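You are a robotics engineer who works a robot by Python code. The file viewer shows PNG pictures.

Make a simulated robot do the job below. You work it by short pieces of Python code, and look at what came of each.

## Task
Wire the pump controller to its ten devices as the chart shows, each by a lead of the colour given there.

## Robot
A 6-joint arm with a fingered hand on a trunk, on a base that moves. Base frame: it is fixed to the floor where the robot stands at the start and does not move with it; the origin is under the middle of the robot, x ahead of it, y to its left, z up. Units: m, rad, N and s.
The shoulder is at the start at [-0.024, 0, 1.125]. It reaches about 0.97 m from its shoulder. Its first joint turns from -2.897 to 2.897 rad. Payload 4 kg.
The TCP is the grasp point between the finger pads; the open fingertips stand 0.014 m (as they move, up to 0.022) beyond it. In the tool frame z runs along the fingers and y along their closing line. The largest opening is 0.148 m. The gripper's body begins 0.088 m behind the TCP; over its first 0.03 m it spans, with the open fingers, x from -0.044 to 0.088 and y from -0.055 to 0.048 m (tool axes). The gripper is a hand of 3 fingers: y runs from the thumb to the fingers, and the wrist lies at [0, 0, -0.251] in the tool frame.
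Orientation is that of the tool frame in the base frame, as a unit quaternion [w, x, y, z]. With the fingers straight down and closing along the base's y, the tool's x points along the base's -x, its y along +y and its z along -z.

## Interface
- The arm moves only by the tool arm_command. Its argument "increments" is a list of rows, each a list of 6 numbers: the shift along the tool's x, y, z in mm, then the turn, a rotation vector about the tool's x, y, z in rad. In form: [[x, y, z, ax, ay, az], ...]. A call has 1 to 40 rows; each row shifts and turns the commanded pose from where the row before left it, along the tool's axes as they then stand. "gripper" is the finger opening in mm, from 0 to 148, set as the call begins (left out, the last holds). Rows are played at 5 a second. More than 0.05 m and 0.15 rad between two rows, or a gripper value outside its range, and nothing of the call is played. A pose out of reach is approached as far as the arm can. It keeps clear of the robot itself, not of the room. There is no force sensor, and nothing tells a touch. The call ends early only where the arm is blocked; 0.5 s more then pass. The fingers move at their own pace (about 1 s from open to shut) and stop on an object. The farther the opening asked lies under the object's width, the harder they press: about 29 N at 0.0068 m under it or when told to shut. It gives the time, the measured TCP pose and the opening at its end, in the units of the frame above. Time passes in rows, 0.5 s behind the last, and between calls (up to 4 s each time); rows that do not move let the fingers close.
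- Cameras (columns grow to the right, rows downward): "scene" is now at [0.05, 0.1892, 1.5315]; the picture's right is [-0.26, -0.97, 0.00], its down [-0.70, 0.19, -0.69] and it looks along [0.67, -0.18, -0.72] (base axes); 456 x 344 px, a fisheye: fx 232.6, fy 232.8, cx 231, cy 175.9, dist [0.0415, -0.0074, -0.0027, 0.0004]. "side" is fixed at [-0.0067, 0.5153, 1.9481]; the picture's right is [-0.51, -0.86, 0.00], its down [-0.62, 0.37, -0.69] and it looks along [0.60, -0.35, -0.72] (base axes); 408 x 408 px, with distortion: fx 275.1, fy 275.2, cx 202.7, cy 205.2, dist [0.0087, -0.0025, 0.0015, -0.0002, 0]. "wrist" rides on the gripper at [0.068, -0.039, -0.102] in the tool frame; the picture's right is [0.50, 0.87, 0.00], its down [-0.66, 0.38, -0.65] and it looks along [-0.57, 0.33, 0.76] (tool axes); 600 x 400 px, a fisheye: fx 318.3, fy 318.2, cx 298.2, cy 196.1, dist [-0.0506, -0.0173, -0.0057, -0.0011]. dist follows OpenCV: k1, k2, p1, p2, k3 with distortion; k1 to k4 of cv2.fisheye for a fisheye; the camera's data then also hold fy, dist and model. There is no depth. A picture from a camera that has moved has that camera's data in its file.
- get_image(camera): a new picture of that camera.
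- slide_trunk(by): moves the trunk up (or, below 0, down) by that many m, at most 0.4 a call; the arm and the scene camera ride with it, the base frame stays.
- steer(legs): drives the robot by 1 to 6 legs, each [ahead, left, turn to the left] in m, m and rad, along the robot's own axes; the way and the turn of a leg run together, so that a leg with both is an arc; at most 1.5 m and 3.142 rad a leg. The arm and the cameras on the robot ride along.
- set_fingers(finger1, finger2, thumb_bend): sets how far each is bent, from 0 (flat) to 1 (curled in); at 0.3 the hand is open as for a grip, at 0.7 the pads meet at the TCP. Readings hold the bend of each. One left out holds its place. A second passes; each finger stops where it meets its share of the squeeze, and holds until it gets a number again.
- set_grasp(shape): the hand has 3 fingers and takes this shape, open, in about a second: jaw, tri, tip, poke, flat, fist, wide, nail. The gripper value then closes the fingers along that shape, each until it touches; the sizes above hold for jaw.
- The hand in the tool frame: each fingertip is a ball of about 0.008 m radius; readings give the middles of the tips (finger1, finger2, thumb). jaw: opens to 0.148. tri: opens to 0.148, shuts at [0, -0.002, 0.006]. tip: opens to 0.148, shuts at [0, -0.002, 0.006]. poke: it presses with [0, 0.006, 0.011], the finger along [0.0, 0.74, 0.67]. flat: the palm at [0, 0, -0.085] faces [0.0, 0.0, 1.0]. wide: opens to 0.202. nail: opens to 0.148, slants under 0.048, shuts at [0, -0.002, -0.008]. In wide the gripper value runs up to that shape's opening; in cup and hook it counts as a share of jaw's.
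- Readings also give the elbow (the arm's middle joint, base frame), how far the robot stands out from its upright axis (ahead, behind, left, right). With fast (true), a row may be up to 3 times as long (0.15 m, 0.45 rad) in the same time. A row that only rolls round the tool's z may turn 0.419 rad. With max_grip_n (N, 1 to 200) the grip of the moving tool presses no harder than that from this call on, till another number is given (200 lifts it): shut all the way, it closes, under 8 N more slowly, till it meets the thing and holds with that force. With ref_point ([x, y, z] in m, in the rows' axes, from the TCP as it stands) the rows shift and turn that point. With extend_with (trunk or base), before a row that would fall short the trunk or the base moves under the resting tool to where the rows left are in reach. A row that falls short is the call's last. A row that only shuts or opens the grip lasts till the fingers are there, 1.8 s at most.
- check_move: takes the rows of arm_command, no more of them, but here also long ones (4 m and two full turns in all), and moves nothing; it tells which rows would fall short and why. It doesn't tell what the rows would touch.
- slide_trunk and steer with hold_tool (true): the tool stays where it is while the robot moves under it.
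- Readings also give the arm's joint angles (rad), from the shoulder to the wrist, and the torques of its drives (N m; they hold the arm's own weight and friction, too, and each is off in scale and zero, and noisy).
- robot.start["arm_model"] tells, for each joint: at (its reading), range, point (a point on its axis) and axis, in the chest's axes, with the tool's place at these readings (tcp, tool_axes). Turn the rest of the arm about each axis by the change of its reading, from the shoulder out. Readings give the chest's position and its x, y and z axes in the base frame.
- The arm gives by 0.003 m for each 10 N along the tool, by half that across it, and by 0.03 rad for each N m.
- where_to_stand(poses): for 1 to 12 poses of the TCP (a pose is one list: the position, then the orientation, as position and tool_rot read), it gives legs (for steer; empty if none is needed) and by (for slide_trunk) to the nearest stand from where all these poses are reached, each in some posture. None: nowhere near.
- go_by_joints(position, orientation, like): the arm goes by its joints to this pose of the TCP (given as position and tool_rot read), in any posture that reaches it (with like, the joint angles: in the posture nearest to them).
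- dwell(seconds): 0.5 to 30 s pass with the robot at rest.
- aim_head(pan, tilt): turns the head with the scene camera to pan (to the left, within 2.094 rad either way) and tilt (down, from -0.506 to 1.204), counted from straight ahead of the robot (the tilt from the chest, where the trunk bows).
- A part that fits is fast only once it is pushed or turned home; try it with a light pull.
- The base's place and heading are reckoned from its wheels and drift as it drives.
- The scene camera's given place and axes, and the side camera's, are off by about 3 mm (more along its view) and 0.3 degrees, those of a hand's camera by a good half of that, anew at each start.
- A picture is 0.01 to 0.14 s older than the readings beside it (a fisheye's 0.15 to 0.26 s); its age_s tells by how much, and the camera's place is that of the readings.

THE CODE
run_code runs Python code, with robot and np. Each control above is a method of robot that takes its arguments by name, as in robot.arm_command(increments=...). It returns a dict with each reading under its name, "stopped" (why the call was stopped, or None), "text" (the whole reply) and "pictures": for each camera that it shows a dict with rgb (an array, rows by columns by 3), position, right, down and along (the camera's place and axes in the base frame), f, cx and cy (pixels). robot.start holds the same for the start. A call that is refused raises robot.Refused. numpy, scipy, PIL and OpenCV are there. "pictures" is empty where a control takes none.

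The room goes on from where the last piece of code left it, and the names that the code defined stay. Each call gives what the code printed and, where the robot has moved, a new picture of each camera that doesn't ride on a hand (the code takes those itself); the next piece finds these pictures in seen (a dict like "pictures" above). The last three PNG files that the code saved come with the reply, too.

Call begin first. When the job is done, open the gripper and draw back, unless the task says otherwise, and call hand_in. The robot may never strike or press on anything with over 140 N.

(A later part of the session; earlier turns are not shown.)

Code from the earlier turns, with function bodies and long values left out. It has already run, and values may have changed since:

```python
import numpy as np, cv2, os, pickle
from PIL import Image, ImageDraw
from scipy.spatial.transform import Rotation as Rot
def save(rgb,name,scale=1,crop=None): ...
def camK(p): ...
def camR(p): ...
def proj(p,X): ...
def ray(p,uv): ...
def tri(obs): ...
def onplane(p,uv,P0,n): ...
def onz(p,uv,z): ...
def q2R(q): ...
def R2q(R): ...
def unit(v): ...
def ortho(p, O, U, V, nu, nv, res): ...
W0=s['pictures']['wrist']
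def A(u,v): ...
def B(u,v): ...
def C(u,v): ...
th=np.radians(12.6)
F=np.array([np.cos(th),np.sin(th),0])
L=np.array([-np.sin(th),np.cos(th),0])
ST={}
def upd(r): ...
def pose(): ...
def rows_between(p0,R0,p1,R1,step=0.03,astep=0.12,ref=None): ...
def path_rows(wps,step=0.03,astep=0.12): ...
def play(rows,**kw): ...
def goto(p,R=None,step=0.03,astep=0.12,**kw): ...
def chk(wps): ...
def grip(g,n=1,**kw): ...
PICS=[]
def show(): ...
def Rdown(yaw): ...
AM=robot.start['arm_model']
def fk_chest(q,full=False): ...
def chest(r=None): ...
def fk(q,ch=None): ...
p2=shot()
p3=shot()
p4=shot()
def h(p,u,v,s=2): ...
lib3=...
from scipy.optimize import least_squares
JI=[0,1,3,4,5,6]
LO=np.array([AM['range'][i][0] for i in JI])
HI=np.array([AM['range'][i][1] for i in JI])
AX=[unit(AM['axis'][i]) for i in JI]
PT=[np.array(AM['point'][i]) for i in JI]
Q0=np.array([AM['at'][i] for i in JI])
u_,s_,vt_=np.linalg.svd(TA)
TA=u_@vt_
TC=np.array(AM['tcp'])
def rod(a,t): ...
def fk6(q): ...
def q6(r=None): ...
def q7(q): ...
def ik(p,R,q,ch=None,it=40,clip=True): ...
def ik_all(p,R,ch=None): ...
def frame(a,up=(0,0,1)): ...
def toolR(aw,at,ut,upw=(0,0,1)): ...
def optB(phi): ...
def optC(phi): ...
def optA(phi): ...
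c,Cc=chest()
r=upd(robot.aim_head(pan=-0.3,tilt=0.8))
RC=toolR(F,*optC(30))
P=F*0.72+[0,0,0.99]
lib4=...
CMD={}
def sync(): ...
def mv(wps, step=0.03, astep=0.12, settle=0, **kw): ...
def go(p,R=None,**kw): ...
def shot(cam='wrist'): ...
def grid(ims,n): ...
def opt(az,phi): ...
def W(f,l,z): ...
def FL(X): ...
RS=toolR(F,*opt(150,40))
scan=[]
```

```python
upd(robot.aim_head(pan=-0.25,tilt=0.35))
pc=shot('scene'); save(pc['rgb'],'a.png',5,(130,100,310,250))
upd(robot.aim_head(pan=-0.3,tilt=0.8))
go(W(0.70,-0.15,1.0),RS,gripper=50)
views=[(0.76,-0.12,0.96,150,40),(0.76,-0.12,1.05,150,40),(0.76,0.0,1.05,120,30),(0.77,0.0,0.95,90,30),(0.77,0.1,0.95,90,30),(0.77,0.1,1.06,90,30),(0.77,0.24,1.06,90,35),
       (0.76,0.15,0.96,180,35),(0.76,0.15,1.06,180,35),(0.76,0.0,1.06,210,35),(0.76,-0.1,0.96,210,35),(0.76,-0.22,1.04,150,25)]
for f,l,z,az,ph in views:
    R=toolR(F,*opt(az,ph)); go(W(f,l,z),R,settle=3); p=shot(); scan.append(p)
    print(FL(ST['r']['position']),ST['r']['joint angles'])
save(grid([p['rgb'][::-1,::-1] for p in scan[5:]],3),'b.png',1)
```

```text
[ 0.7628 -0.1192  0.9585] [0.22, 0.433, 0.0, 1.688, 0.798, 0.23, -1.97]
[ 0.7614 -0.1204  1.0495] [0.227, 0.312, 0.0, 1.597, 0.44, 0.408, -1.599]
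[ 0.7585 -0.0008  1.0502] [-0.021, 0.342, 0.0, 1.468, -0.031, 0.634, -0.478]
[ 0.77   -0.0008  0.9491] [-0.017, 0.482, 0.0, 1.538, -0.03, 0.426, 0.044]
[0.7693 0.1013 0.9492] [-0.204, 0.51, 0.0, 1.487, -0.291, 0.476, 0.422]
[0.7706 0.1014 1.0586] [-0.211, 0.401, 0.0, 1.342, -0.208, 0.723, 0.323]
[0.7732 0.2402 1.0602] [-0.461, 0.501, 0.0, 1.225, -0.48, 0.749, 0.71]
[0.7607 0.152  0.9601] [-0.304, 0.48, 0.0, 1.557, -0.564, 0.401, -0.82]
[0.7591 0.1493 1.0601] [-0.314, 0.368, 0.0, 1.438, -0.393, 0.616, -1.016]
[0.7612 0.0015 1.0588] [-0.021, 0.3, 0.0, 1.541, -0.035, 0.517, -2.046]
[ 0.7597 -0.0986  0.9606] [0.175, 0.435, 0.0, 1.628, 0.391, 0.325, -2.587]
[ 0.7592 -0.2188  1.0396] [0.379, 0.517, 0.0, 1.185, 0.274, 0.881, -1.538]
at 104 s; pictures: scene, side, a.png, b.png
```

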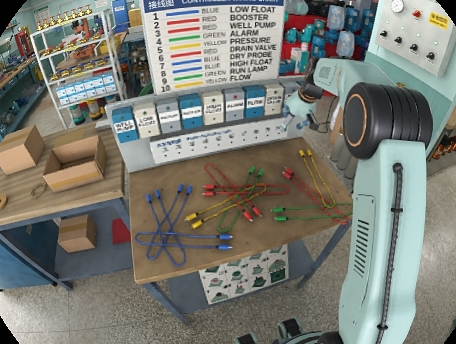

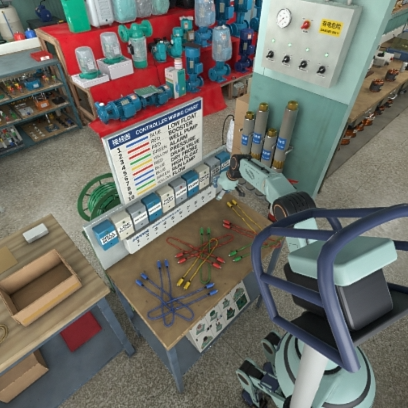

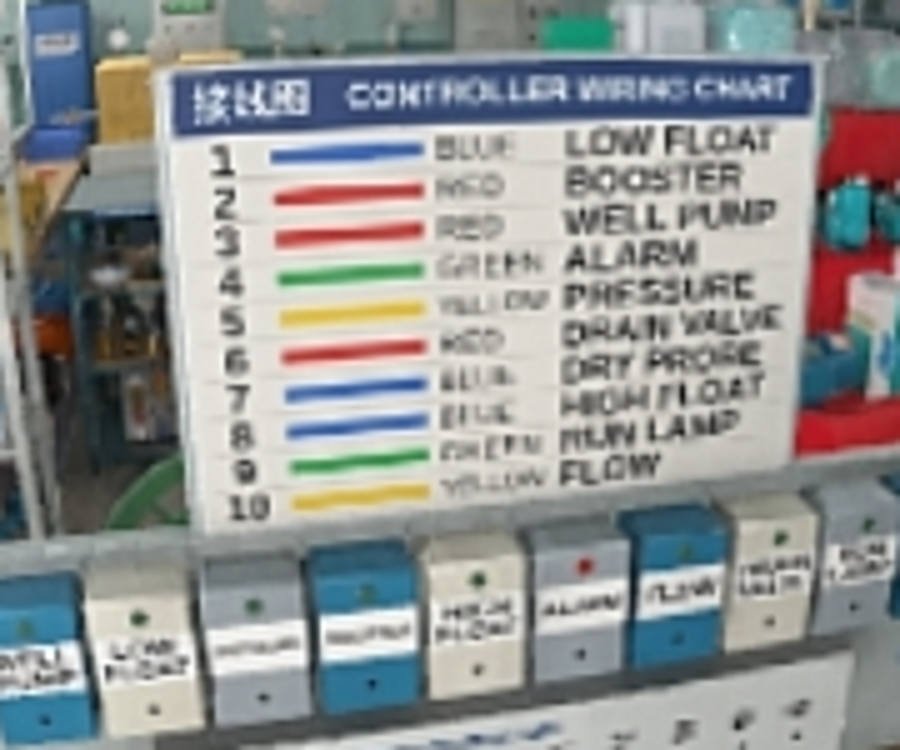

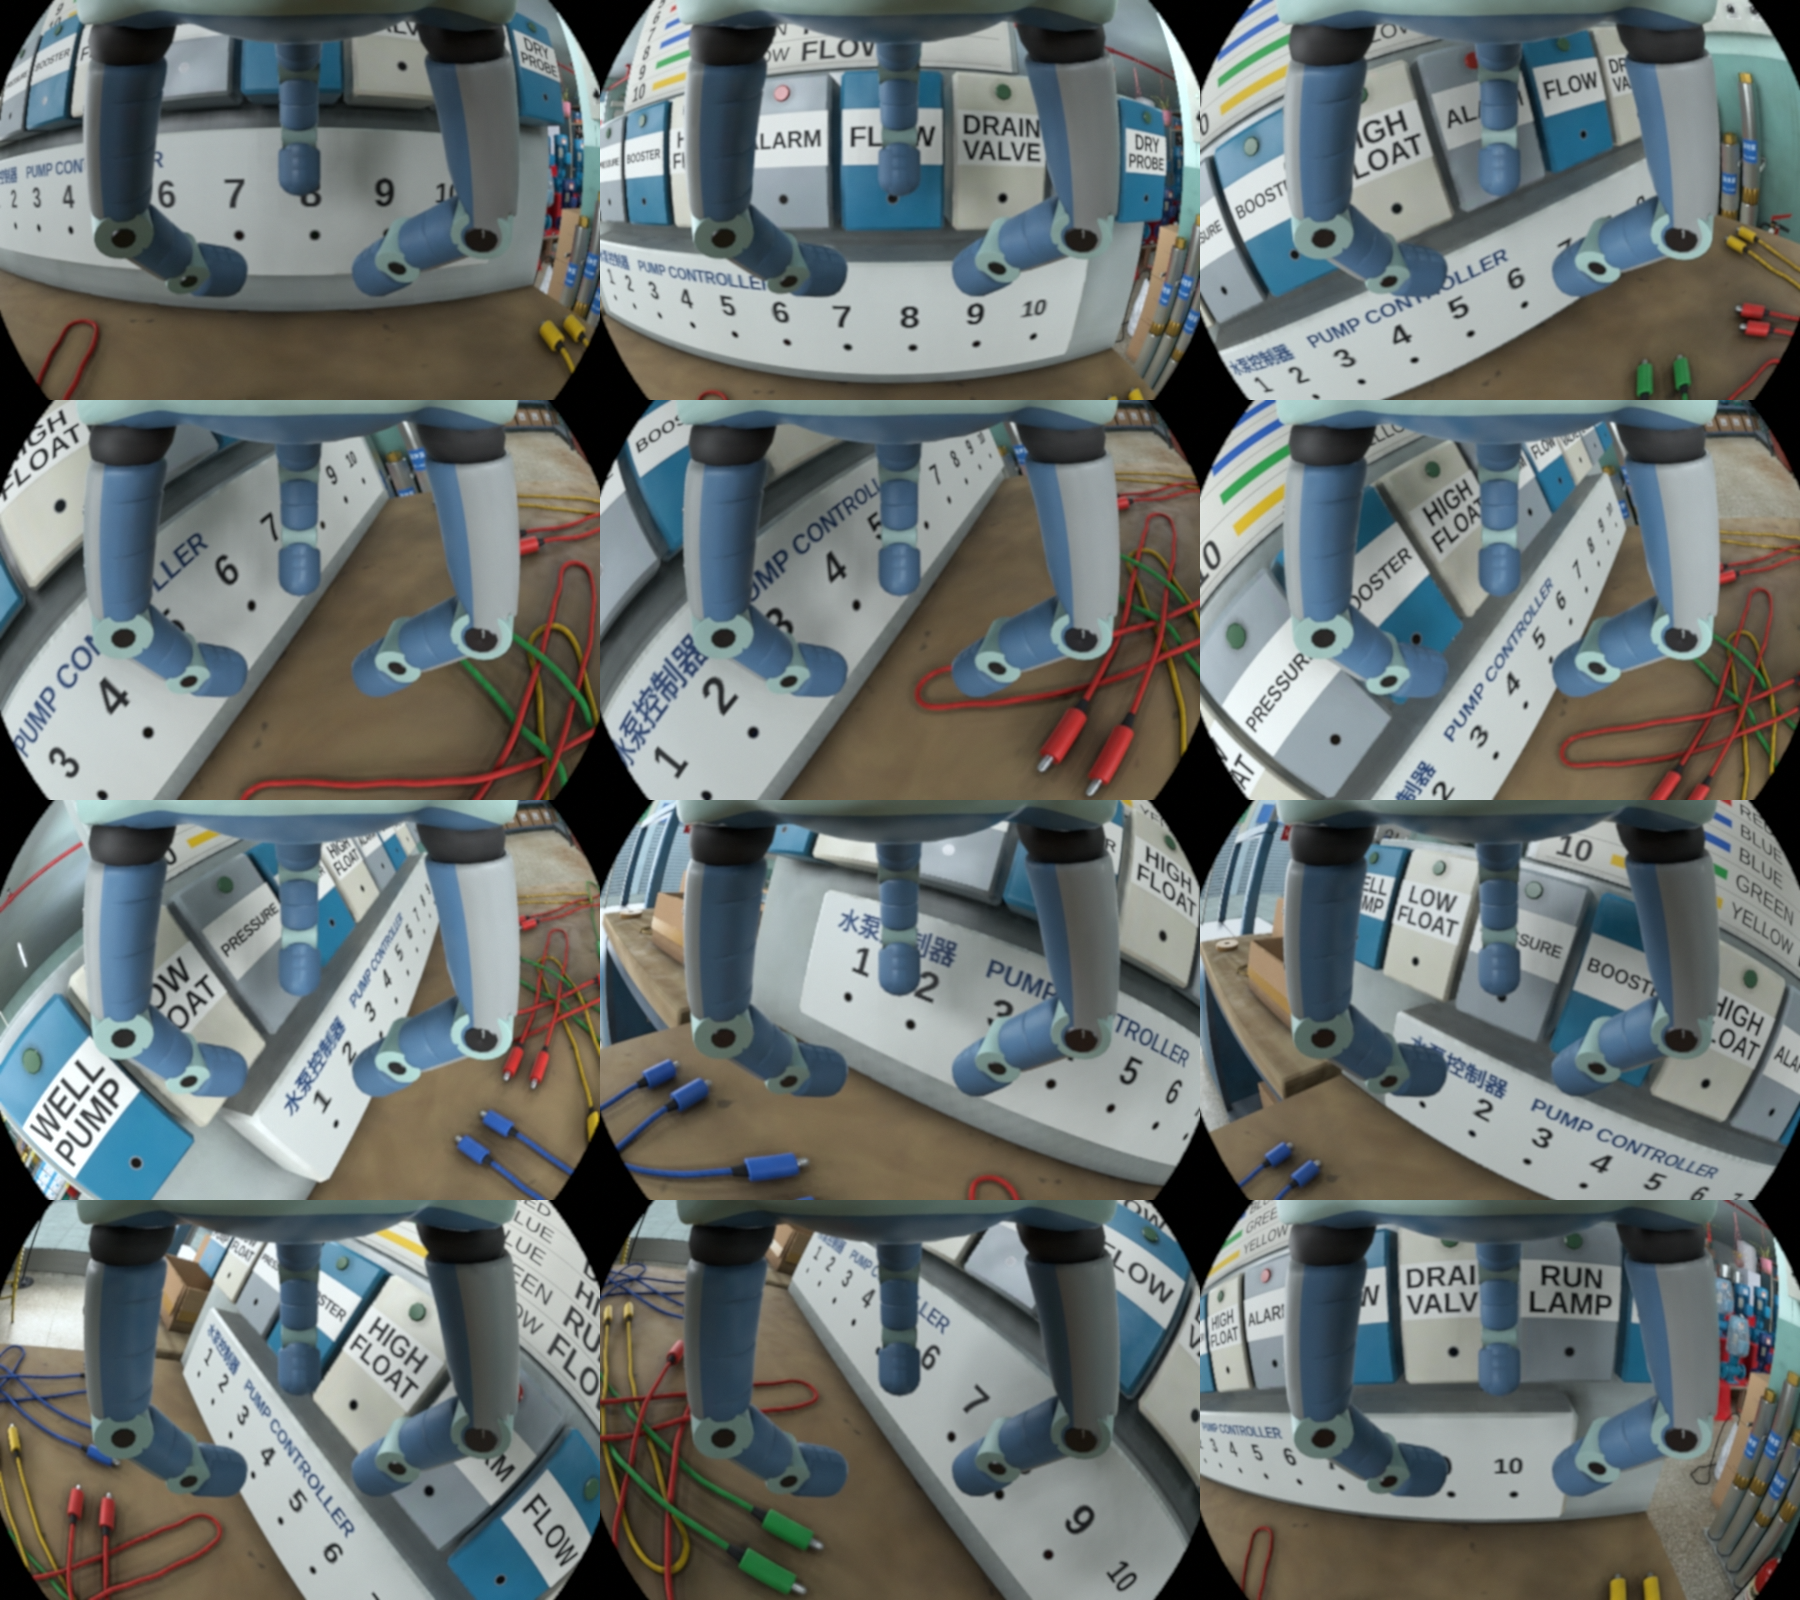

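```python
Z=np.array([0,0,1.])
def find_hole(p,X,half=0.012,res=0.0003,dbg=False):
    n=int(2*half/res)+1
    O=X+L*half+Z*half
    uv=proj(p,X)
    if not(12<uv[0]<588 and 12<uv[1]<388): return None
    v=unit(X-p['position'])
    if v@F<0.55: return None
    im=ortho(p,O,-L,-Z,n,n,res).astype(np.float32)
    g=im.max(2); 
    gs=cv2.GaussianBlur(g,(0,0),0.0012/res)
    k=int(0.005/res); sub=gs[k:-k,k:-k]; j,i=np.unravel_index(sub.argmin(),sub.shape); ci,cj=i+k,j+k
    ii,jj=np.meshgrid(np.arange(n),np.arange(n))
    for it in range(5):
        rr=np.hypot(ii-ci,jj-cj)*res
        ring=(rr>0.0055)&(rr<0.007); bg=np.median(g[ring]); sd=g[ring].std(); lo=g[rr<0.0015].mean()
        w=np.clip((bg*0.85-g)/(bg*0.85-lo+1e-6),0,1)*(rr<0.0055)
        if w.sum()<5: return None
        ci=(w*ii).sum()/w.sum(); cj=(w*jj).sum()/w.sum()
    dia=2*np.sqrt(((g<(bg+lo)/2)&(rr<0.0055)).sum()/np.pi)*res
    if sd>0.07*bg or lo>0.55*bg or not 0.0045<dia<0.009: return None
    Xh=O-L*ci*res-Z*cj*res
    return proj(p,Xh),Xh,dia
SOCK={}
for i in range(10):
    SOCK['c%d'%(i+1)]=W(0.831,0.213-0.05*i,0.936); SOCK['d%d'%(i+1)]=W(0.831,0.322-0.074*i,1.051)
for p in scan[:5]:
    for k,X in SOCK.items():
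        o=find_hole(p,X,half=0.015)
        if o: print(p['id'],k,FL(o[1]),round(o[2],4))
```

```text
12 c1 [0.831  0.2202 0.9335] 0.006
12 c2 [0.831  0.1707 0.9339] 0.006
12 d2 [0.831  0.2543 1.0483] 0.0063
12 d3 [0.831  0.1809 1.0483] 0.0058
12 c6 [ 0.831  -0.0244  0.9354] 0.0061
13 c1 [0.831  0.2202 0.9327] 0.0059
13 c2 [0.831  0.1704 0.9332] 0.006
13 c3 [0.831  0.1209 0.9338] 0.006
13 c4 [0.831  0.0717 0.9344] 0.0059
13 d4 [0.831  0.1078 1.0475] 0.0055
13 c5 [0.831  0.0228 0.935 ] 0.0058
13 d5 [0.831  0.0353 1.0479] 0.006
13 d7 [ 0.831  -0.1087  1.0487] 0.0053
14 d2 [0.831  0.2549 1.0447] 0.0064
14 c3 [0.831  0.1192 0.9314] 0.0059
14 c4 [0.831  0.0693 0.9321] 0.0061
14 c5 [0.831  0.0198 0.9327] 0.006
14 d5 [0.831  0.0323 1.0459] 0.0065
14 c6 [ 0.831  -0.0293  0.9335] 0.0059
14 d6 [ 0.831  -0.0401  1.0464] 0.006
14 c7 [ 0.831  -0.0782  0.9341] 0.0059
14 d7 [ 0.831  -0.112   1.0468] 0.0055
14 c8 [ 0.831  -0.1266  0.9348] 0.0057
15 c2 [0.831  0.1702 0.9306] 0.0067
15 c6 [ 0.831  -0.0307  0.933 ] 0.0059
15 c7 [ 0.831  -0.0801  0.9336] 0.0058
15 d7 [ 0.831  -0.1147  1.0465] 0.0055
15 c8 [ 0.831  -0.1291  0.9341] 0.0059
15 d8 [ 0.831  -0.1868  1.0467] 0.006
15 c9 [ 0.831  -0.1778  0.9347] 0.0058
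15 d9 [ 0.831  -0.2581  1.047 ] 0.0055
15 c10 [ 0.831  -0.2261  0.9353] 0.0059
16 c5 [0.831  0.017  0.9327] 0.0065
16 d8 [ 0.831  -0.1912  1.0467] 0.0063
16 c9 [ 0.831  -0.1819  0.9349] 0.0058
16 d9 [ 0.831  -0.2625  1.047 ] 0.005
16 c10 [ 0.831  -0.2308  0.9354] 0.0058
16 d10 [ 0.831  -0.3345  1.0472] 0.0054
at 104 s; pictures: none, as the robot has not moved
```

```python
for i in range(10):
    SOCK['c%d'%(i+1)]=W(0.835,0.2205-0.05*i,0.933); SOCK['d%d'%(i+1)]=W(0.835,0.329-0.074*i,1.048)
def collect(pics,half=0.013):
    obs=[]
    for n,p in enumerate(pics):
        for k,X in SOCK.items():
            o=find_hole(p,X,half=half)
            if o: obs.append((n,k,o[0]))
    return obs
obs=collect(scan); print(len(obs))
keys=list(SOCK)
CAM0=np.array([0.068,-0.039,-0.102])
CR0=np.mean([q2R(p['rd']['tool_rot']).T@camR(p) for p in scan],0); u_,s_,vt_=np.linalg.svd(CR0); CR0=u_@vt_
CAM0=np.mean([q2R(p['rd']['tool_rot']).T@(p['position']-p['rd']['position']) for p in scan],0); print(CAM0,CR0.T)
def withpose(p,pos,R):
    q=dict(p); q['position']=pos; q['right'],q['down'],q['along']=R.T; return q
def srcpose(p,src):
    if src=='cam': R=camR(p)@CR0.T; return p['position']-R@CAM0,R
    if src=='tcp': return np.array(p['rd']['position']),q2R(p['rd']['tool_rot'])
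    if src=='cmd': return p['cmd']
    if src=='fk':
        c,C=chest(scan[0]['rd']); u_,s_,vt_=np.linalg.svd(C); C=u_@vt_; pp,RR,_,_=fk6(q6(p['rd'])); return c+C@pp,C@RR
def bundle(src,sp=0.001,sr=0.002,verbose=True):
    N=len(scan); base=[srcpose(p,src) for p in scan]
    idx=[[i for i,o in enumerate(obs) if o[0]==n] for n in range(N)]
    ki=np.array([keys.index(o[1]) for o in obs]); UV=np.array([o[2] for o in obs])
    X0=np.array([SOCK[k] for k in keys])
    def f(x,ret=False):
        he=x[:6]; X=X0+x[6:66].reshape(20,3); d=x[66:].reshape(N,6); res=np.zeros((len(obs),2))
        Rh=Rot.from_rotvec(he[3:]).as_matrix()@CR0
        for n,p in enumerate(scan):
            t,R=base[n]; R=Rot.from_rotvec(d[n,3:]).as_matrix()@R; t=t+d[n,:3]
            if idx[n]: res[idx[n]]=proj(withpose(p,t+R@(CAM0+he[:3]),R@Rh),X[ki[idx[n]]])-UV[idx[n]]
        if ret: return res,he,X,d
        return np.r_[res.ravel()/0.15,(d[:,:3]/sp).ravel(),(d[:,3:]/sr).ravel(),he[:3]/0.002,he[3:]/0.004,x[6:66]/0.02]
    s_=least_squares(f,np.zeros(66+6*N),loss='soft_l1',f_scale=2,x_scale=0.001)
    res,he,X,d=f(s_.x,True)
    print(src,'rms px',np.sqrt((res**2).mean()),'he',he*1000,'d std',d.std(0)*1000)
    return res,he,X,d
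out={src:bundle(src) for src in ('cam','tcp','cmd','fk')}
res,he,X,d=out['cam']; print(np.c_[FL(X)]); print(d*1000); print(np.abs(res).max(1).round(2))
```

```text
114
[ 0.0684 -0.0393 -0.1027] [[ 0.5007  0.8656 -0.0004]
 [-0.655   0.3786 -0.654 ]
 [-0.566   0.3277  0.7565]]
cam rms px 0.048558252161486404 he [-1.7688  0.3743 -0.2005 -3.8176 -2.2607  3.5857] d std [0.5381 0.5315 0.6338 1.0771 0.5261 1.2541]
tcp rms px 0.04781363551787184 he [-2.2221  0.3439 -0.7822 -4.3036 -1.3904  2.8686] d std [0.5673 0.5238 0.623  1.3112 0.5653 1.2349]
cmd rms px 0.050445095726224805 he [-2.4279  0.6732  0.9154 -3.7916 -3.2947  4.232 ] d std [0.8128 0.7646 0.8277 1.73   0.8303 1.0678]
fk rms px 0.04661466312324308 he [-2.4928  0.6003  0.2364 -3.9836 -2.8089  2.8685] d std [0.3032 0.3589 0.4354 0.9688 0.5856 0.808 ]
[[ 0.8335  0.2204  0.9346]
 [ 0.8351  0.3289  1.0483]
 [ 0.8342  0.1703  0.9346]
 [ 0.8327  0.2544  1.0498]
 [ 0.8349  0.1204  0.9347]
 [ 0.8338  0.1805  1.0498]
 [ 0.8357  0.0704  0.9347]
 [ 0.8352  0.1065  1.0497]
 [ 0.8364  0.0204  0.9347]
 [ 0.8363  0.0324  1.0497]
 [ 0.8372 -0.0296  0.9347]
 [ 0.8374 -0.0415  1.0497]
 [ 0.838  -0.0796  0.9347]
 [ 0.8381 -0.1154  1.0498]
 [ 0.8388 -0.1296  0.9346]
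 [ 0.8396 -0.1895  1.0497]
 [ 0.8394 -0.1796  0.9347]
 [ 0.84   -0.2632  1.0498]
 [ 0.8402 -0.2296  0.9347]
 [ 0.842  -0.3379  1.0498]]
[[ 0.1108  0.9909 -0.6079 -2.4511 -0.0573  0.5878]
 [-0.2271 -0.0999 -0.0753  0.8637  1.0716  1.6456]
 [ 0.0063  0.7609  0.905   3.188  -0.8477 -0.8802]
 [ 0.4478 -0.1214  0.6081  0.7938  0.5193 -0.3238]
 [-0.1264  0.0162 -0.1393  0.7049  0.4651 -0.7587]
 [ 0.9805 -0.4654 -0.4673  0.4833  0.2081 -1.8624]
 [-1.0632 -0.0991 -0.1626 -0.0622  0.6104 -1.1248]
 [-0.1964 -0.7373 -1.2967 -0.4845 -0.5591 -1.3957]
 [-0.0303  0.3066 -0.7022 -0.3891  0.2976 -0.4613]
 [ 0.5471 -0.2444 -0.4055 -0.2003  0.0301 -0.0408]
 [-0.3651  0.8613 -0.0889  0.413  -0.2952  0.7553]
 [ 0.3613 -0.8341 -0.4633 -0.1439  0.0736 -0.1114]
 [-0.5736 -0.0805  0.7464  0.0325  0.1445  0.3034]
 [ 0.2827 -0.1249  0.8055  0.2899  0.0903  0.073 ]
 [-0.1499 -0.3044 -0.2568 -0.6503 -0.1983  0.6844]
 [-0.9441 -0.4378  0.8321 -0.167  -0.1892  0.0199]
 [ 0.7912  0.741   0.6904 -0.658  -1.1563  3.7721]]
[0.02 0.02 0.08 0.08 0.03 0.01 0.01 0.03 0.04 0.09 0.06 0.02 0.13 0.32 0.03 0.11 0.07 0.08 0.06 0.03 0.13 0.05 0.08 0.05 0.08 0.11 0.07 0.06 0.01
 0.03 0.01 0.04 0.02 0.03 0.07 0.04 0.08 0.02 0.06 0.19 0.12 0.03 0.06 0.05 0.04 0.02 0.04 0.06 0.05 0.02 0.02 0.06 0.02 0.01 0.04 0.02 0.06 0.04
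 0.03 0.04 0.06 0.01 0.06 0.01 0.03 0.06 0.03 0.05 0.07 0.06 0.06 0.02 0.05 0.02 0.04 0.02 0.05 0.02 0.01 0.03 0.01 0.03 0.   0.02 0.01 0.05 0.02
 0.04 0.06 0.02 0.03 0.02 0.01 0.03 0.   0.05 0.06 0.05 0.02 0.04 0.05 0.07 0.03 0.01 0.03 0.03 0.02 0.04 0.05 0.   0.04 0.03 0.12 0.12]
at 104 s; pictures: none, as the robot has not moved
```

```python
lib5=r'''
def orth(M): u_,s_,vt_=np.linalg.svd(M); return u_@vt_
def fkpose(rd):
    c,C=chest(rd); C=orth(C); pp,RR,_,_=fk6(q6(rd)); return c+C@pp,C@RR
def sockets(pan):
    f0,l0,z0,yaw=pan; Fp=np.array([np.cos(yaw),np.sin(yaw),0]); Lp=np.array([-Fp[1],Fp[0],0]); O=Fp*f0+Lp*l0+Z*z0
    S={}
    for i in range(10):
        S['c%d'%(i+1)]=O+Lp*(0.225-0.05*i); S['d%d'%(i+1)]=O+Lp*(0.333-0.074*i)+Z*0.115
    return S,Fp,Lp
'''
open('lib5.py','w').write(lib5); exec(lib5)
print([p['rd']['chest position'] for p in scan][::3],[p['rd']['chest axes'][0] for p in scan][::3])
def bundle2(pics,obs,sp=0.0004,sr=0.001):
    N=len(pics); base=[fkpose(p['rd']) for p in pics]
    idx=[[i for i,o in enumerate(obs) if o[0]==n] for n in range(N)]; UV=np.array([o[2] for o in obs])
    def f(x,ret=False):
        he=x[:6]; pan=np.array([0.837,-0.015,0.935,th+0.015])+x[6:10]; S=sockets(pan)[0]; d=x[11:].reshape(N,6); res=np.zeros((len(obs),2))
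        X=np.array([S[o[1]]+(F*x[10] if o[1][0]=='d' else 0) for o in obs])
        Rh=Rot.from_rotvec(he[3:]).as_matrix()@CR0
        for n,p in enumerate(pics):
            t,R=base[n]; R=Rot.from_rotvec(d[n,3:]).as_matrix()@R; t=t+d[n,:3]
            if idx[n]: res[idx[n]]=proj(withpose(p,t+R@(CAM0+he[:3]),R@Rh),X[idx[n]])-UV[idx[n]]
        if ret: return res,he,pan,x[10],d
        return np.r_[res.ravel()/0.1,(d[:,:3]/sp).ravel(),(d[:,3:]/sr).ravel(),he[:3]/0.002,he[3:]/0.004]
    s_=least_squares(f,np.zeros(11+6*N),loss='soft_l1',f_scale=2,x_scale=0.001)
    return f(s_.x,True)
res,he,PAN,df,d=bundle2(scan,obs)
print(np.sqrt((res**2).mean()),he*1000,PAN,df,d.std(0)*1000)
CAMP=CAM0+he[:3]; CAMR=Rot.from_rotvec(he[3:]).as_matrix()@CR0
SOCK,F,L=sockets(PAN); th=PAN[3]; F0,L0=PAN[0],PAN[1]
WT=withpose(W0,CAMP,CAMR)
print(proj(WT,np.array([[0.071,0.041,0.006],[-0.071,0.041,0.006],[0,-0.082,0.006]]))*2+.5)
print(np.mean([fkpose(p['rd'])[0]-p['rd']['position'] for p in scan],0)*1000,np.mean([fkpose(p['rd'])[0]-p['cmd'][0] for p in scan],0)*1000)
def cal(p):
    t,R=fkpose(p['rd']); q=withpose(p,t+R@CAMP,R@CAMR); q['tool']=(t,R); return q
def wshot(): return cal(shot())
RT=toolR(F,*opt(-30,41))
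go(W(0.62,-0.2,1.12),None,gripper=148)
print(chk([(W(0.62,-0.2,1.12),toolR(F,*opt(60,35))),(W(0.62,-0.2,1.12),RT)]))
print(ik_all(W(0.62,-0.2,1.12),RT), ik_all(W(0.62,0.2,1.12),RT))
```

```text
[[0.0563, 0.0008, 1.0673], [0.0563, 0.0013, 1.0673], [0.0563, 0.0011, 1.0673], [0.0564, 0.0012, 1.0673], [0.0564, 0.0012, 1.0673], [0.0565, 0.0011, 1.0673]] [[0.9609, 0.2164, -0.1728], [0.9609, 0.2163, -0.1729], [0.9609, 0.2163, -0.1729], [0.9609, 0.2163, -0.173], [0.9609, 0.2163, -0.173], [0.9609, 0.2163, -0.173]]
0.08527024726226427 [-2.5828  0.6184  1.4462 -4.7017 -2.4826  3.7344] [ 0.839  -0.0191  0.9331  0.2357] -8.499020050253206e-05 [0.2926 0.46   0.4349 1.035  0.6692 0.7351]
[[954.1232 171.5151]
 [599.3553 556.2589]
 [241.8428 173.6112]]
[ 0.9851 -1.0022 -0.8428] [ 1.3361 -0.2301 -1.1016]
every row is in reach
fingertips at the last pose, as now bent (base frame): [[0.698, -0.111, 1.141], [0.591, -0.063, 1.06], [0.665, 0.027, 1.141]]
[array([ 0.5109, -0.0172,  1.8916,  0.7702,  0.5908,  1.065 ]), array([ 0.511 , -0.0171,  1.8914, -2.3712, -0.5911, -2.0769])] [array([-0.5981,  0.0197,  1.8532,  2.3314, -0.6348,  0.0481])]
at 105 s; pictures: scene, side
```

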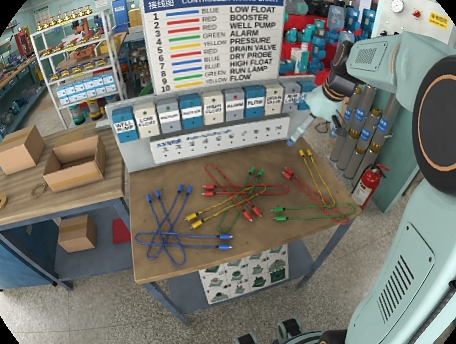

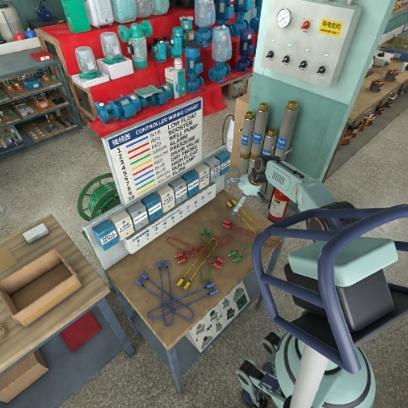

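```python
ZT=0.848; ZP=ZT+0.008
RV=toolR(F,*opt(150,-25))
def topview(p,f1=0.86,f0=0.41,l1=0.39,l0=-0.43,res=0.0007,z=None,ticks=True):
    z=ZP if z is None else z
    im=ortho(p,W(f1,l1,z),-L,-F,int((l1-l0)/res),int((f1-f0)/res),res).copy()
    if ticks:
        for f in np.arange(np.ceil(f0*20)/20,f1,0.05):
            y=int((f1-f)/res); cv2.line(im,(0,y),(10,y),(255,255,255),1); cv2.putText(im,'%.2f'%f,(12,y+4),0,0.4,(255,255,255),1)
        for l in np.arange(np.ceil(l0*20)/20,l1,0.05):
            x=int((l1-l)/res); cv2.line(im,(x,0),(x,10),(255,255,255),1); cv2.putText(im,'%.2f'%l,(x-15,24),0,0.4,(255,0,255),1)
    return im
sv=[]
for l in (-0.24,0.0,0.22):
    go(W(0.53,l,1.02),RV,settle=2); sv.append(wshot()); print(ST['r']['joint angles'])
for p,n,l in zip(sv,'abc',(-0.24,0,0.22)):
    save(topview(p,l1=l+0.22,l0=l-0.22,res=0.00045),n+'.png')
```

```text
[0.403, 0.499, 0.0, 1.279, -0.105, 1.599, -1.456]
[-0.038, 0.361, 0.0, 1.492, 0.003, 1.546, -1.021]
[-0.443, 0.504, 0.0, 1.274, 0.103, 1.599, -0.627]
at 112 s; pictures: scene, side, a.png, b.png, c.png
```

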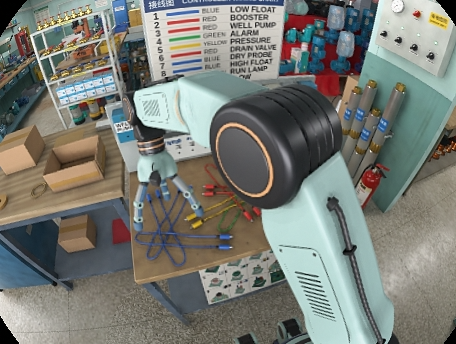

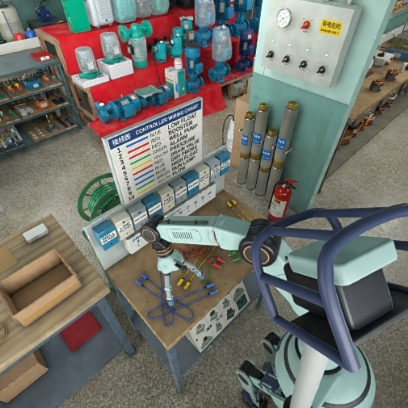

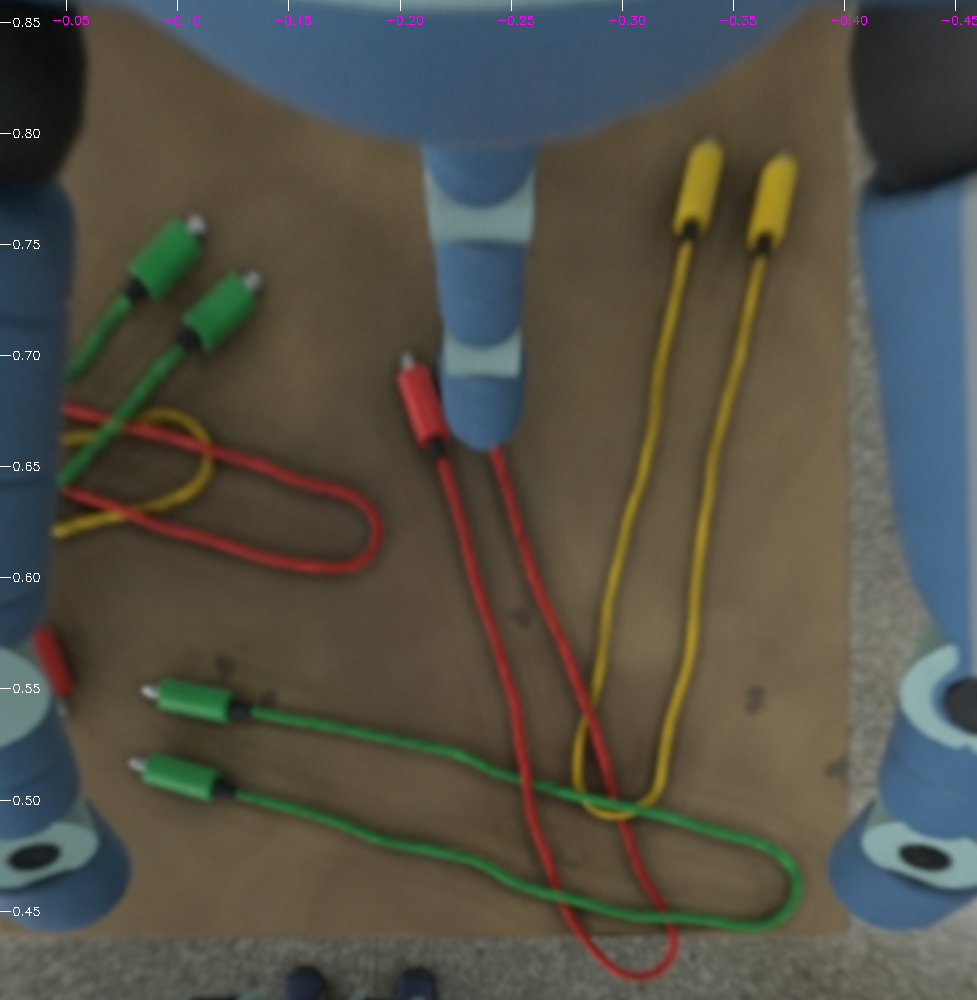

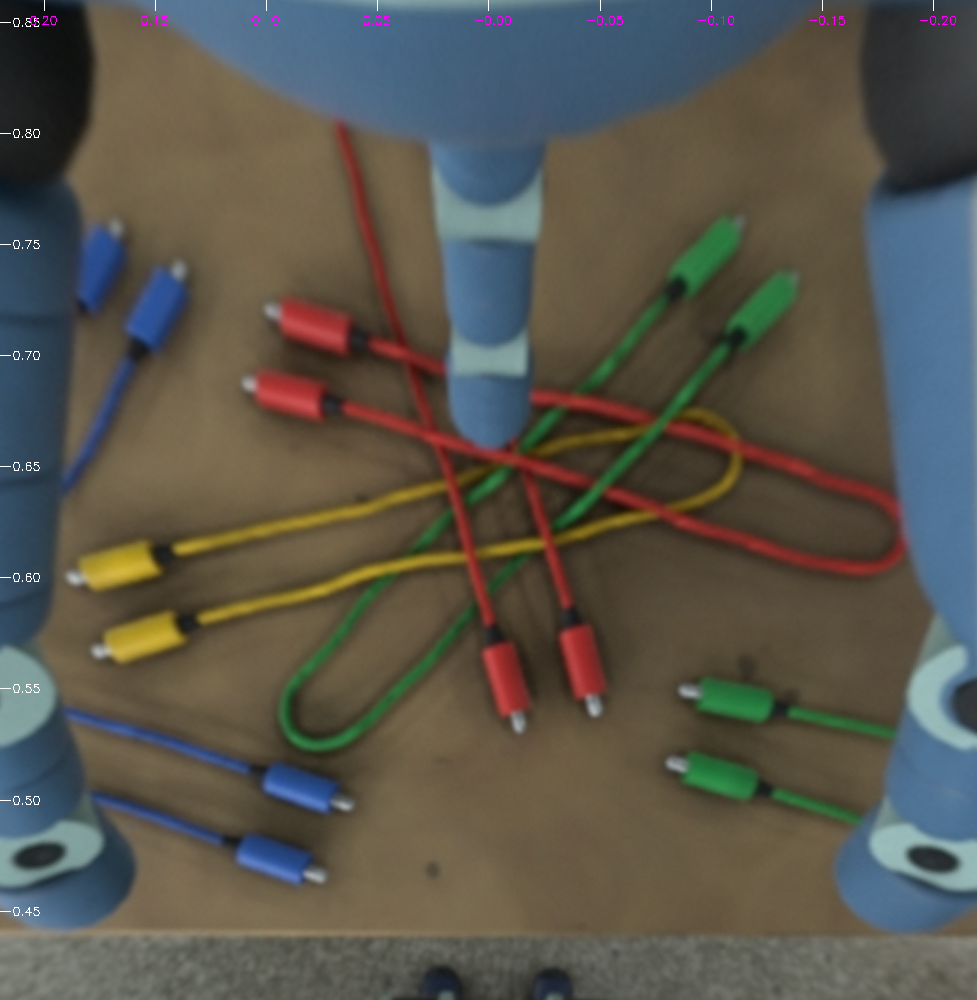

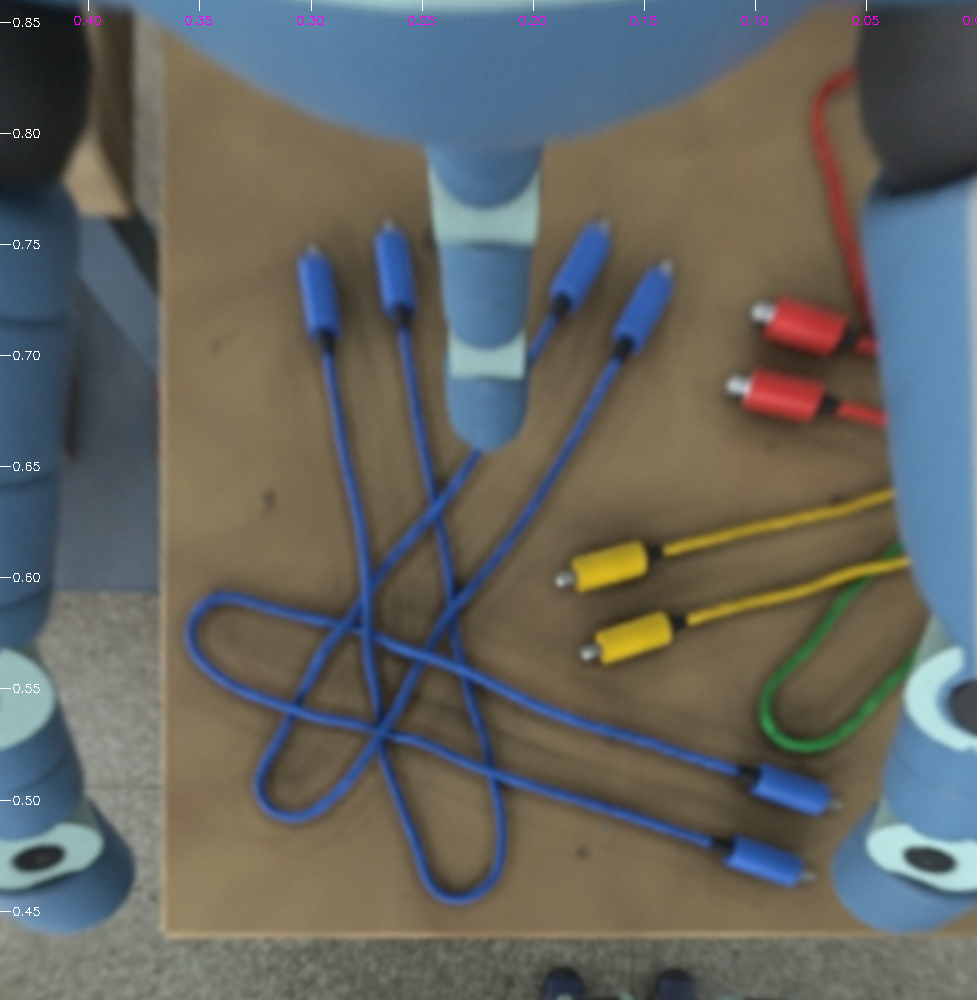

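```python
lib6=r'''
from scipy.spatial import ConvexHull
from scipy.ndimage import map_coordinates
PR,PL,PINL,PINR=0.008,0.030,0.009,0.003
def iscol(c,col):
    c=np.asarray(c,float); r,g,b=c[...,0],c[...,1],c[...,2]; m=np.maximum(c.max(-1),1)
    if col=='blue': return (b>1.62*g)&(b>2.0*r)&(b>45)
    if col=='red': return (r>2.0*g)&(r>2.0*b)&(r>50)
    if col=='green': return (g>1.6*r)&(g>1.35*b)&(g>35)
    if col=='yellow': return (g>2.2*b)&(r>2.6*b)&(g>0.65*r)&(r>70)
def perp(a):
    e=np.cross(a,[0,0,1.]) if abs(a[2])<0.9 else np.cross(a,[1.,0,0]); e=unit(e); return e,np.cross(a,e)
def contour(cp,C,a,R=None,Ln=None,nl=14,nr=16):
    # silhouette points of the body in plug coordinates (s along, angle) ; C = centre of the front face
    R=R or PR; Ln=Ln or PL
    e1,e2=perp(a); v=cp-C; vs=v@a; vr=v-vs*a; d=np.linalg.norm(vr); a0=np.arctan2(vr@e2,vr@e1); da=np.arccos(min(1,R/d))
    pts=[]
    for sg in(1,-1):
        for s in np.linspace(-0.92,-0.08,nl): pts.append((s,a0+sg*da,0))
    for s,facing,k in((0,vs>0,1),(-1,vs<-Ln,2)):
        angs=np.linspace(a0+da,a0+2*np.pi-da,nr+2)[1:-1] if facing else np.linspace(a0-da,a0+da,nr+2)[1:-1]
        for t in angs: pts.append((s,t,k))
    pts=np.array(pts); rad=np.cos(pts[:,1:2])*e1+np.sin(pts[:,1:2])*e2
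    tan=np.where(pts[:,2:3]==0,a,np.cross(a,rad))
    return pts[:,0],rad,tan,pts[:,2]
def tips_world(p):
    t,R=p['tool']; return t+np.array(p['rd']['fingertips'])@R.T
def finger_balls(p):
    # balls that make up the fingers, in the frame of p
    t,R=p['tool']; out=[]
    for tip in np.array(p['rd']['fingertips']):
        r=np.hypot(tip[0],tip[1]); az=[30,150,-90][len(out)//9]; d=np.array([np.cos(np.radians(az)),np.sin(np.radians(az)),0]); r=tip@d
        dip=d*np.interp(r,[0.008,0.018,0.036,0.082],[0.019,0.028,0.044,0.0794])+[0,0,np.interp(r,[0.018,0.082],[-0.0096,-0.013])]
        pip=d*np.interp(r,[0.008,0.018,0.036,0.082],[0.044,0.0496,0.057,0.0664])+[0,0,np.interp(r,[0.018,0.082],[-0.0385,-0.0465])]
        for k in np.linspace(0,1,4): out.append((t+R@(tip+(dip-tip)*k),0.0083+0.001*k))
        for k in np.linspace(0.2,1,5): out.append((t+R@(dip+(pip-dip)*k),0.0093+0.002*k))
    return out
def hidden(p,X,margin=0.0008):
    cp=p['position']; V=X-cp; D=np.linalg.norm(V,axis=1); U=V/D[:,None]; h=np.zeros(len(X),bool)
    for c,r in finger_balls(p):
        s=U@(c-cp); dd=np.linalg.norm(cp+U*s[:,None]-c,axis=1); h|=(dd<r+margin)&(s<D+0.002)
    return h
def edges(p,C,a,col,rng):
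    s,rad,tan,kind=contour(p['position'],C,a); X=C+s[:,None]*PL*a+rad*PR
    uv=proj(p,X); t=proj(p,X+tan*1e-4)-uv; n=np.c_[t[:,1],-t[:,0]]; n/=np.linalg.norm(n,axis=1)[:,None]+1e-12
    n*=np.sign(((uv-proj(p,C-a*PL/2))*n).sum(1))[:,None]
    ds=np.arange(-rng-4,rng+4.01,0.25); P=uv[:,None]+ds[None,:,None]*n[:,None]
    if 'f32' not in p: p['f32']=p['rgb'].astype(np.float32)
    prof=np.stack([map_coordinates(p['f32'][...,c],[P[...,1],P[...,0]],order=1,mode='nearest') for c in range(3)],-1)
    ok=~hidden(p,X)&(uv[:,0]>5)&(uv[:,0]<595)&(uv[:,1]>5)&(uv[:,1]<395); off=np.zeros(len(s)); ins=iscol(prof,col)
    for i in range(len(s)):
        if not ok[i]: continue
        m=ins[i]; tr=[j for j in range(12,len(ds)-13) if m[j] and not m[j+1] and m[j-10:j].all() and not m[j+1:j+11].any()]
        if not tr: ok[i]=False; continue
        j=min(tr,key=lambda j:abs(ds[j]))
        for it in range(2):
            j=int(np.clip(j,11,len(ds)-12)); ci=prof[i,j-11:j-7].mean(0); co=prof[i,j+8:j+12].mean(0); dv=ci-co
            dv2=dv-0.8*dv.mean(); g=(prof[i,j-9:j+10]-co)@dv2/(dv@dv2+1e-6); e=ds[j-9]-0.125+np.clip(g,0,1).sum()*0.25; j=int(round((e-ds[0])/0.25))
        if np.linalg.norm(dv)<25 or not iscol(ci,col): ok[i]=False
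        off[i]=e
    return dict(s=s[ok],rad=rad[ok],n=n[ok],uv=(uv+off[:,None]*n)[ok],kind=kind[ok],tot=len(s))
def fit_plug(pics,C,a,col,prior=None,rngs=(10,6,4,3),size=False):
    if isinstance(pics,dict): pics=[pics]
    C=np.array(C,float); a=unit(a); dR=dL=0
    for rng in rngs:
        E=[edges(p,C,a,col,rng) for p in pics]; e1,e2=perp(a)
        def un(x):
            Rr=Rot.from_rotvec(e1*x[3]*30+e2*x[4]*30).as_matrix(); an=Rr@a; return C-a*PL/2+x[:3]+an*PL/2,an,Rr
        def f(x):
            Cn,an,Rr=un(x); res=[]
            for p,e in zip(pics,E):
                if len(e['s']): res.append(((proj(p,Cn+e['s'][:,None]*(PL+x[6])*an+e['rad']@Rr.T*(PR+x[5]))-e['uv'])*e['n']).sum(1)/0.4)
            res.append(x[:5]/0.01); res.append(x[5:]/(0.002 if size else 0.00003))
            if prior: res.append(prior(Cn,an))
            return np.concatenate(res)
        s_=least_squares(f,np.zeros(7),loss='cauchy' if rng<7 else 'soft_l1',f_scale=1.5,x_scale=0.001,diff_step=None); C,a,_=un(s_.x)
    ne=sum(len(e['s']) for e in E); r=f(s_.x)[:ne]*0.4
    return dict(C=C,a=a,n=ne,med=float(np.median(np.abs(r))) if ne else 9,E=E,size=s_.x[5:],col=col,kinds=[int(sum((e['kind']==k).sum() for e in E)) for k in range(3)])
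def table_prior(sz=0.0003,sa=0.02):
    return lambda C,a: np.array([((C-a*PL/2)[2]-ZP)/sz,a[2]/sa])
def draw_plug(p,fit,scale=5,half=60,k=0,extra=(),flip=True):
    C,a=fit['C'],fit['a']; c=proj(p,C-a*0.008); x0,y0=int(c[0]-half),int(c[1]-half)
    im=np.array(Image.fromarray(p['rgb']).crop((x0,y0,x0+2*half,y0+2*half)).resize((2*half*scale,)*2,Image.BICUBIC))
    T=lambda uv: np.round((np.asarray(uv)-[x0,y0]+.5)*scale-.5).astype(np.int32)
    e1,e2=perp(a); t=np.linspace(0,2*np.pi,40)[:,None]; ring=np.cos(t)*e1+np.sin(t)*e2
    for s,r in((0,PR),(-PL,PR),(PINL,PINR)): cv2.polylines(im,[T(proj(p,C+a*s+ring*r))],True,(255,255,255),1,cv2.LINE_AA)
    if 'E' in fit:
        for uv in fit['E'][k]['uv']: cv2.circle(im,tuple(int(v) for v in T(uv)),2,(255,0,255),-1)
    for X,r in extra: cv2.polylines(im,[T(proj(p,X+(np.cos(t)*L+np.sin(t)*Z)*r))],True,(0,255,255),1,cv2.LINE_AA)
    return np.ascontiguousarray(im[::-1,::-1]) if flip else im
def hd(deg): d=np.radians(deg); return F*np.cos(d)+L*np.sin(d)
def yawof(a): return float(np.degrees(np.arctan2(a@L,a@F)))
def guess(f,l,deg): a=hd(deg); return W(f,l,ZP)+a*PL/2,a
def rep(ft): 
    m=FL(ft['C']-ft['a']*PL/2); print('  plug mid',m,'yaw %.1f pitch %.1f n %d'%(yawof(ft['a']),np.degrees(np.arcsin(ft['a'][2])),ft['n']),ft['kinds'],'med %.2f'%ft['med'],ft['size']*1000)
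'''
open('lib6.py','w').write(lib6); exec(lib6)
ims=[]
for col,g in [('blue',(0.473,0.096,-105)),('blue',(0.505,0.084,-105)),('yellow',(0.573,0.155,105)),('red',(0.682,0.089,78)),('blue',(0.722,0.15,-27))]:
    ft=fit_plug(sv[1:],*guess(*g),col,prior=table_prior(0.01,0.3),size=True); rep(ft)
    ims+= [draw_plug(sv[1+k],ft,6,30,k) for k in(0,1)]
save(grid(ims,4),'a.png')
```

```text
plug mid [0.4732 0.0981 0.8573] yaw -108.4 pitch -7.3 n 93 [42, 26, 25] med 0.22 [-1.112  -2.1816]
  plug mid [0.5051 0.0862 0.8569] yaw -108.1 pitch -6.1 n 93 [42, 26, 25] med 0.29 [-0.9654 -2.1768]
  plug mid [0.5738 0.1534 0.8562] yaw 109.7 pitch 5.9 n 120 [56, 32, 32] med 0.17 [-0.8809 -2.4493]
  plug mid [0.6808 0.0868 0.8578] yaw 85.1 pitch 11.3 n 120 [56, 32, 32] med 0.29 [-0.9237 -3.1052]
  plug mid [0.7206 0.151  0.8545] yaw -27.9 pitch -2.2 n 117 [56, 32, 29] med 0.14 [-1.2419 -2.5479]
at 112 s; pictures: a.png
```

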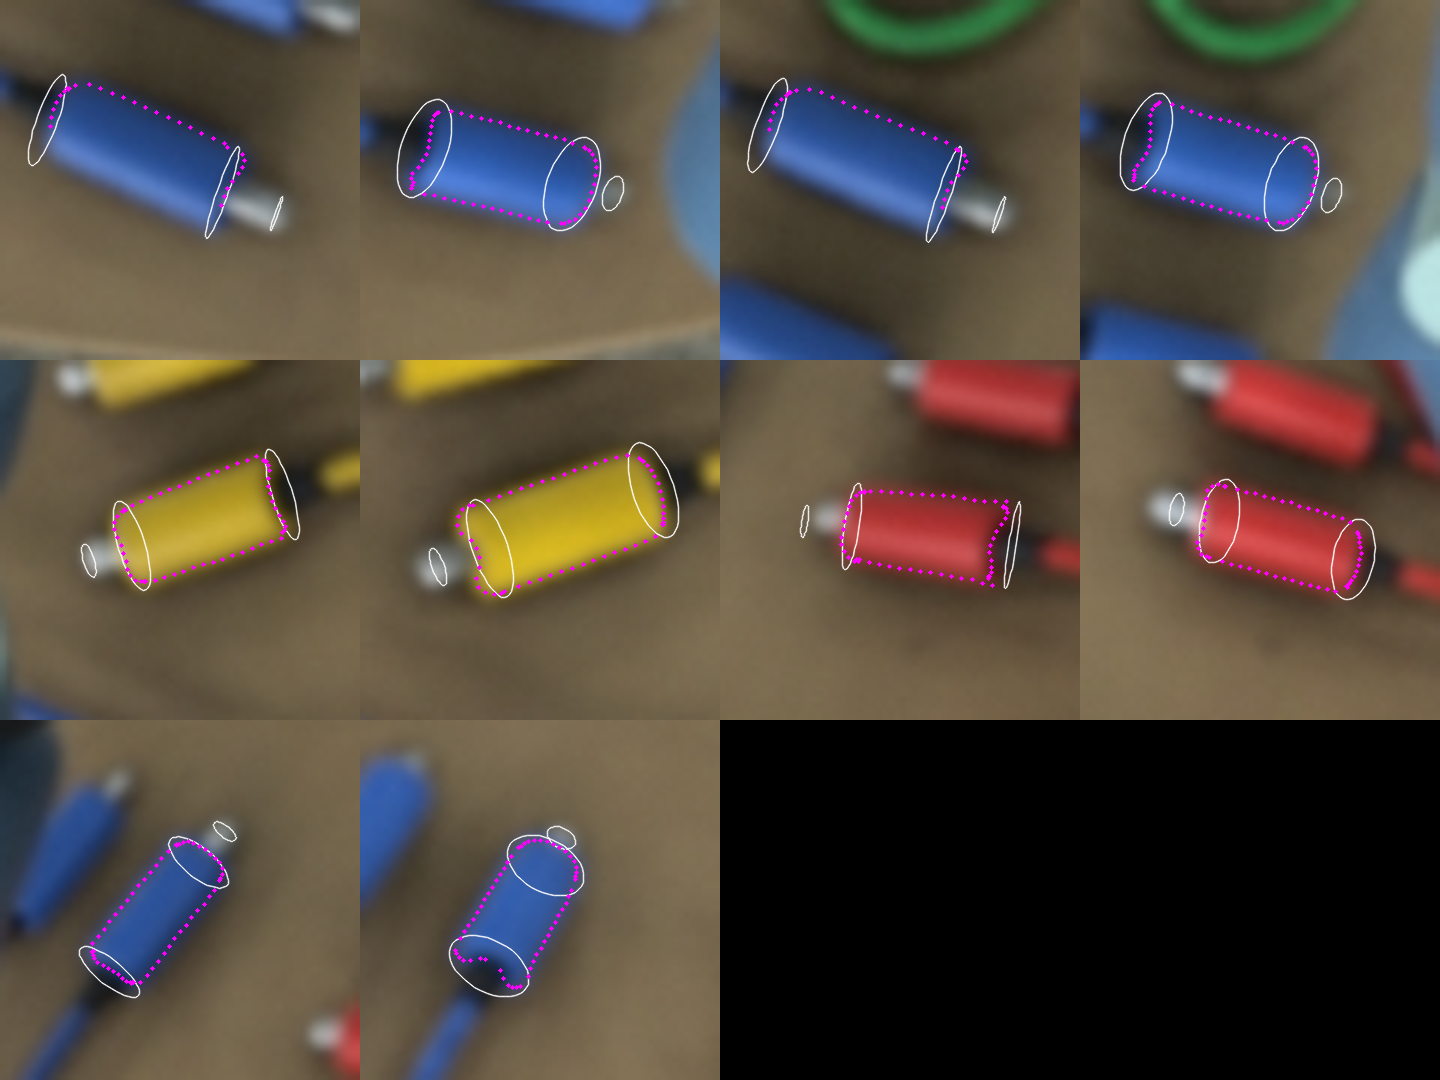

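```python
lib6=lib6.replace("PR,PL,PINL,PINR=0.008,0.030,0.009,0.003","PR,PL,PINL,PINR=0.007,0.028,0.009,0.00275")
lib6=lib6.replace("(b>1.62*g)&(b>2.0*r)&(b>45)","(b>1.5*g)&(b>1.85*r)&(b>45)&(g-r<0.42*(b-r))")
lib6=lib6.replace("    ok=~hidden(p,X)&","""    cp=p['position']; U=X-cp; D=np.linalg.norm(U,axis=1); U=U/D[:,None]; occ=np.zeros(len(X),bool)
    for sa,ra in [(-PL-k*0.002,0.0042 if k<5 else 0.0032) for k in range(1,14)]+[(k*0.002,0.0036) for k in range(1,5)]:
        c=C+a*sa; ss=U@(c-cp); occ|=(np.linalg.norm(cp+U*ss[:,None]-c,axis=1)<ra)&(ss<D+0.001)
    ok=~occ&~hidden(p,X)&""")
lib6=lib6.replace("ds=np.arange(-rng-4,rng+4.01,0.25)","ds=np.arange(-rng-5,rng+5.01,0.25)")
lib6=lib6.replace("j=int(np.clip(j,11,len(ds)-12)); ci=prof[i,j-11:j-7].mean(0); co=prof[i,j+8:j+12].mean(0)","j=int(np.clip(j,15,len(ds)-16)); ci=prof[i,j-15:j-11].mean(0); co=prof[i,j+12:j+16].mean(0)")
lib6=lib6.replace("g=(prof[i,j-9:j+10]-co)@dv2/(dv@dv2+1e-6); e=ds[j-9]-0.125+np.clip(g,0,1).sum()*0.25","g=(prof[i,j-10:j+11]-co)@dv2/(dv@dv2+1e-6); e=ds[j-10]-0.125+np.clip((g-0.15)/0.7,0,1).sum()*0.25")
open('lib6.py','w').write(lib6); exec(lib6)
q2,q3,q4=cal(p2),cal(p3),cal(p4)
ims=[]
for col,C,a in [('blue',[0.4663,0.184,0.857],[-0.08,-1,0]),('blue',[0.4322,0.188,0.857],[-0.06,-1,0])]:
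    ft=fit_plug([q2,q3,q4],C,a,col,size=True); rep(ft)
    ims+= [draw_plug(q,ft,4,55,k) for k,q in enumerate([q2,q3,q4])]
save(grid(ims,3),'a.png')
for col,g in [('blue',(0.473,0.096,-105)),('blue',(0.505,0.084,-105)),('yellow',(0.573,0.155,105)),('red',(0.682,0.089,78)),('blue',(0.722,0.15,-27))]:
    ft=fit_plug(sv[1:],*guess(*g),col,prior=table_prior(0.01,0.3),size=True); rep(ft)
```

```text
plug mid [0.5023 0.0832 0.8579] yaw -110.6 pitch 3.5 n 162 [84, 30, 48] med 0.20 [-0.1208 -0.1381]
  plug mid [0.4709 0.0945 0.8569] yaw -110.2 pitch 2.9 n 160 [84, 28, 48] med 0.27 [-0.0993  1.1575]
  plug mid [0.473  0.0965 0.8555] yaw -109.3 pitch 0.8 n 106 [56, 26, 24] med 0.37 [0.0336 0.5228]
  plug mid [0.5051 0.0844 0.8554] yaw -109.4 pitch 0.4 n 106 [56, 26, 24] med 0.39 [0.0423 0.6767]
  plug mid [0.5734 0.1549 0.856 ] yaw 108.4 pitch 1.2 n 106 [56, 26, 24] med 0.15 [-0.0766  0.204 ]
  plug mid [0.6816 0.088  0.8568] yaw 79.4 pitch 3.0 n 108 [56, 26, 26] med 0.20 [-0.2531 -0.2925]
  plug mid [0.7218 0.1503 0.8546] yaw -28.3 pitch -1.3 n 106 [56, 32, 18] med 0.14 [0.0513 0.3715]
at 112 s; pictures: a.png
```

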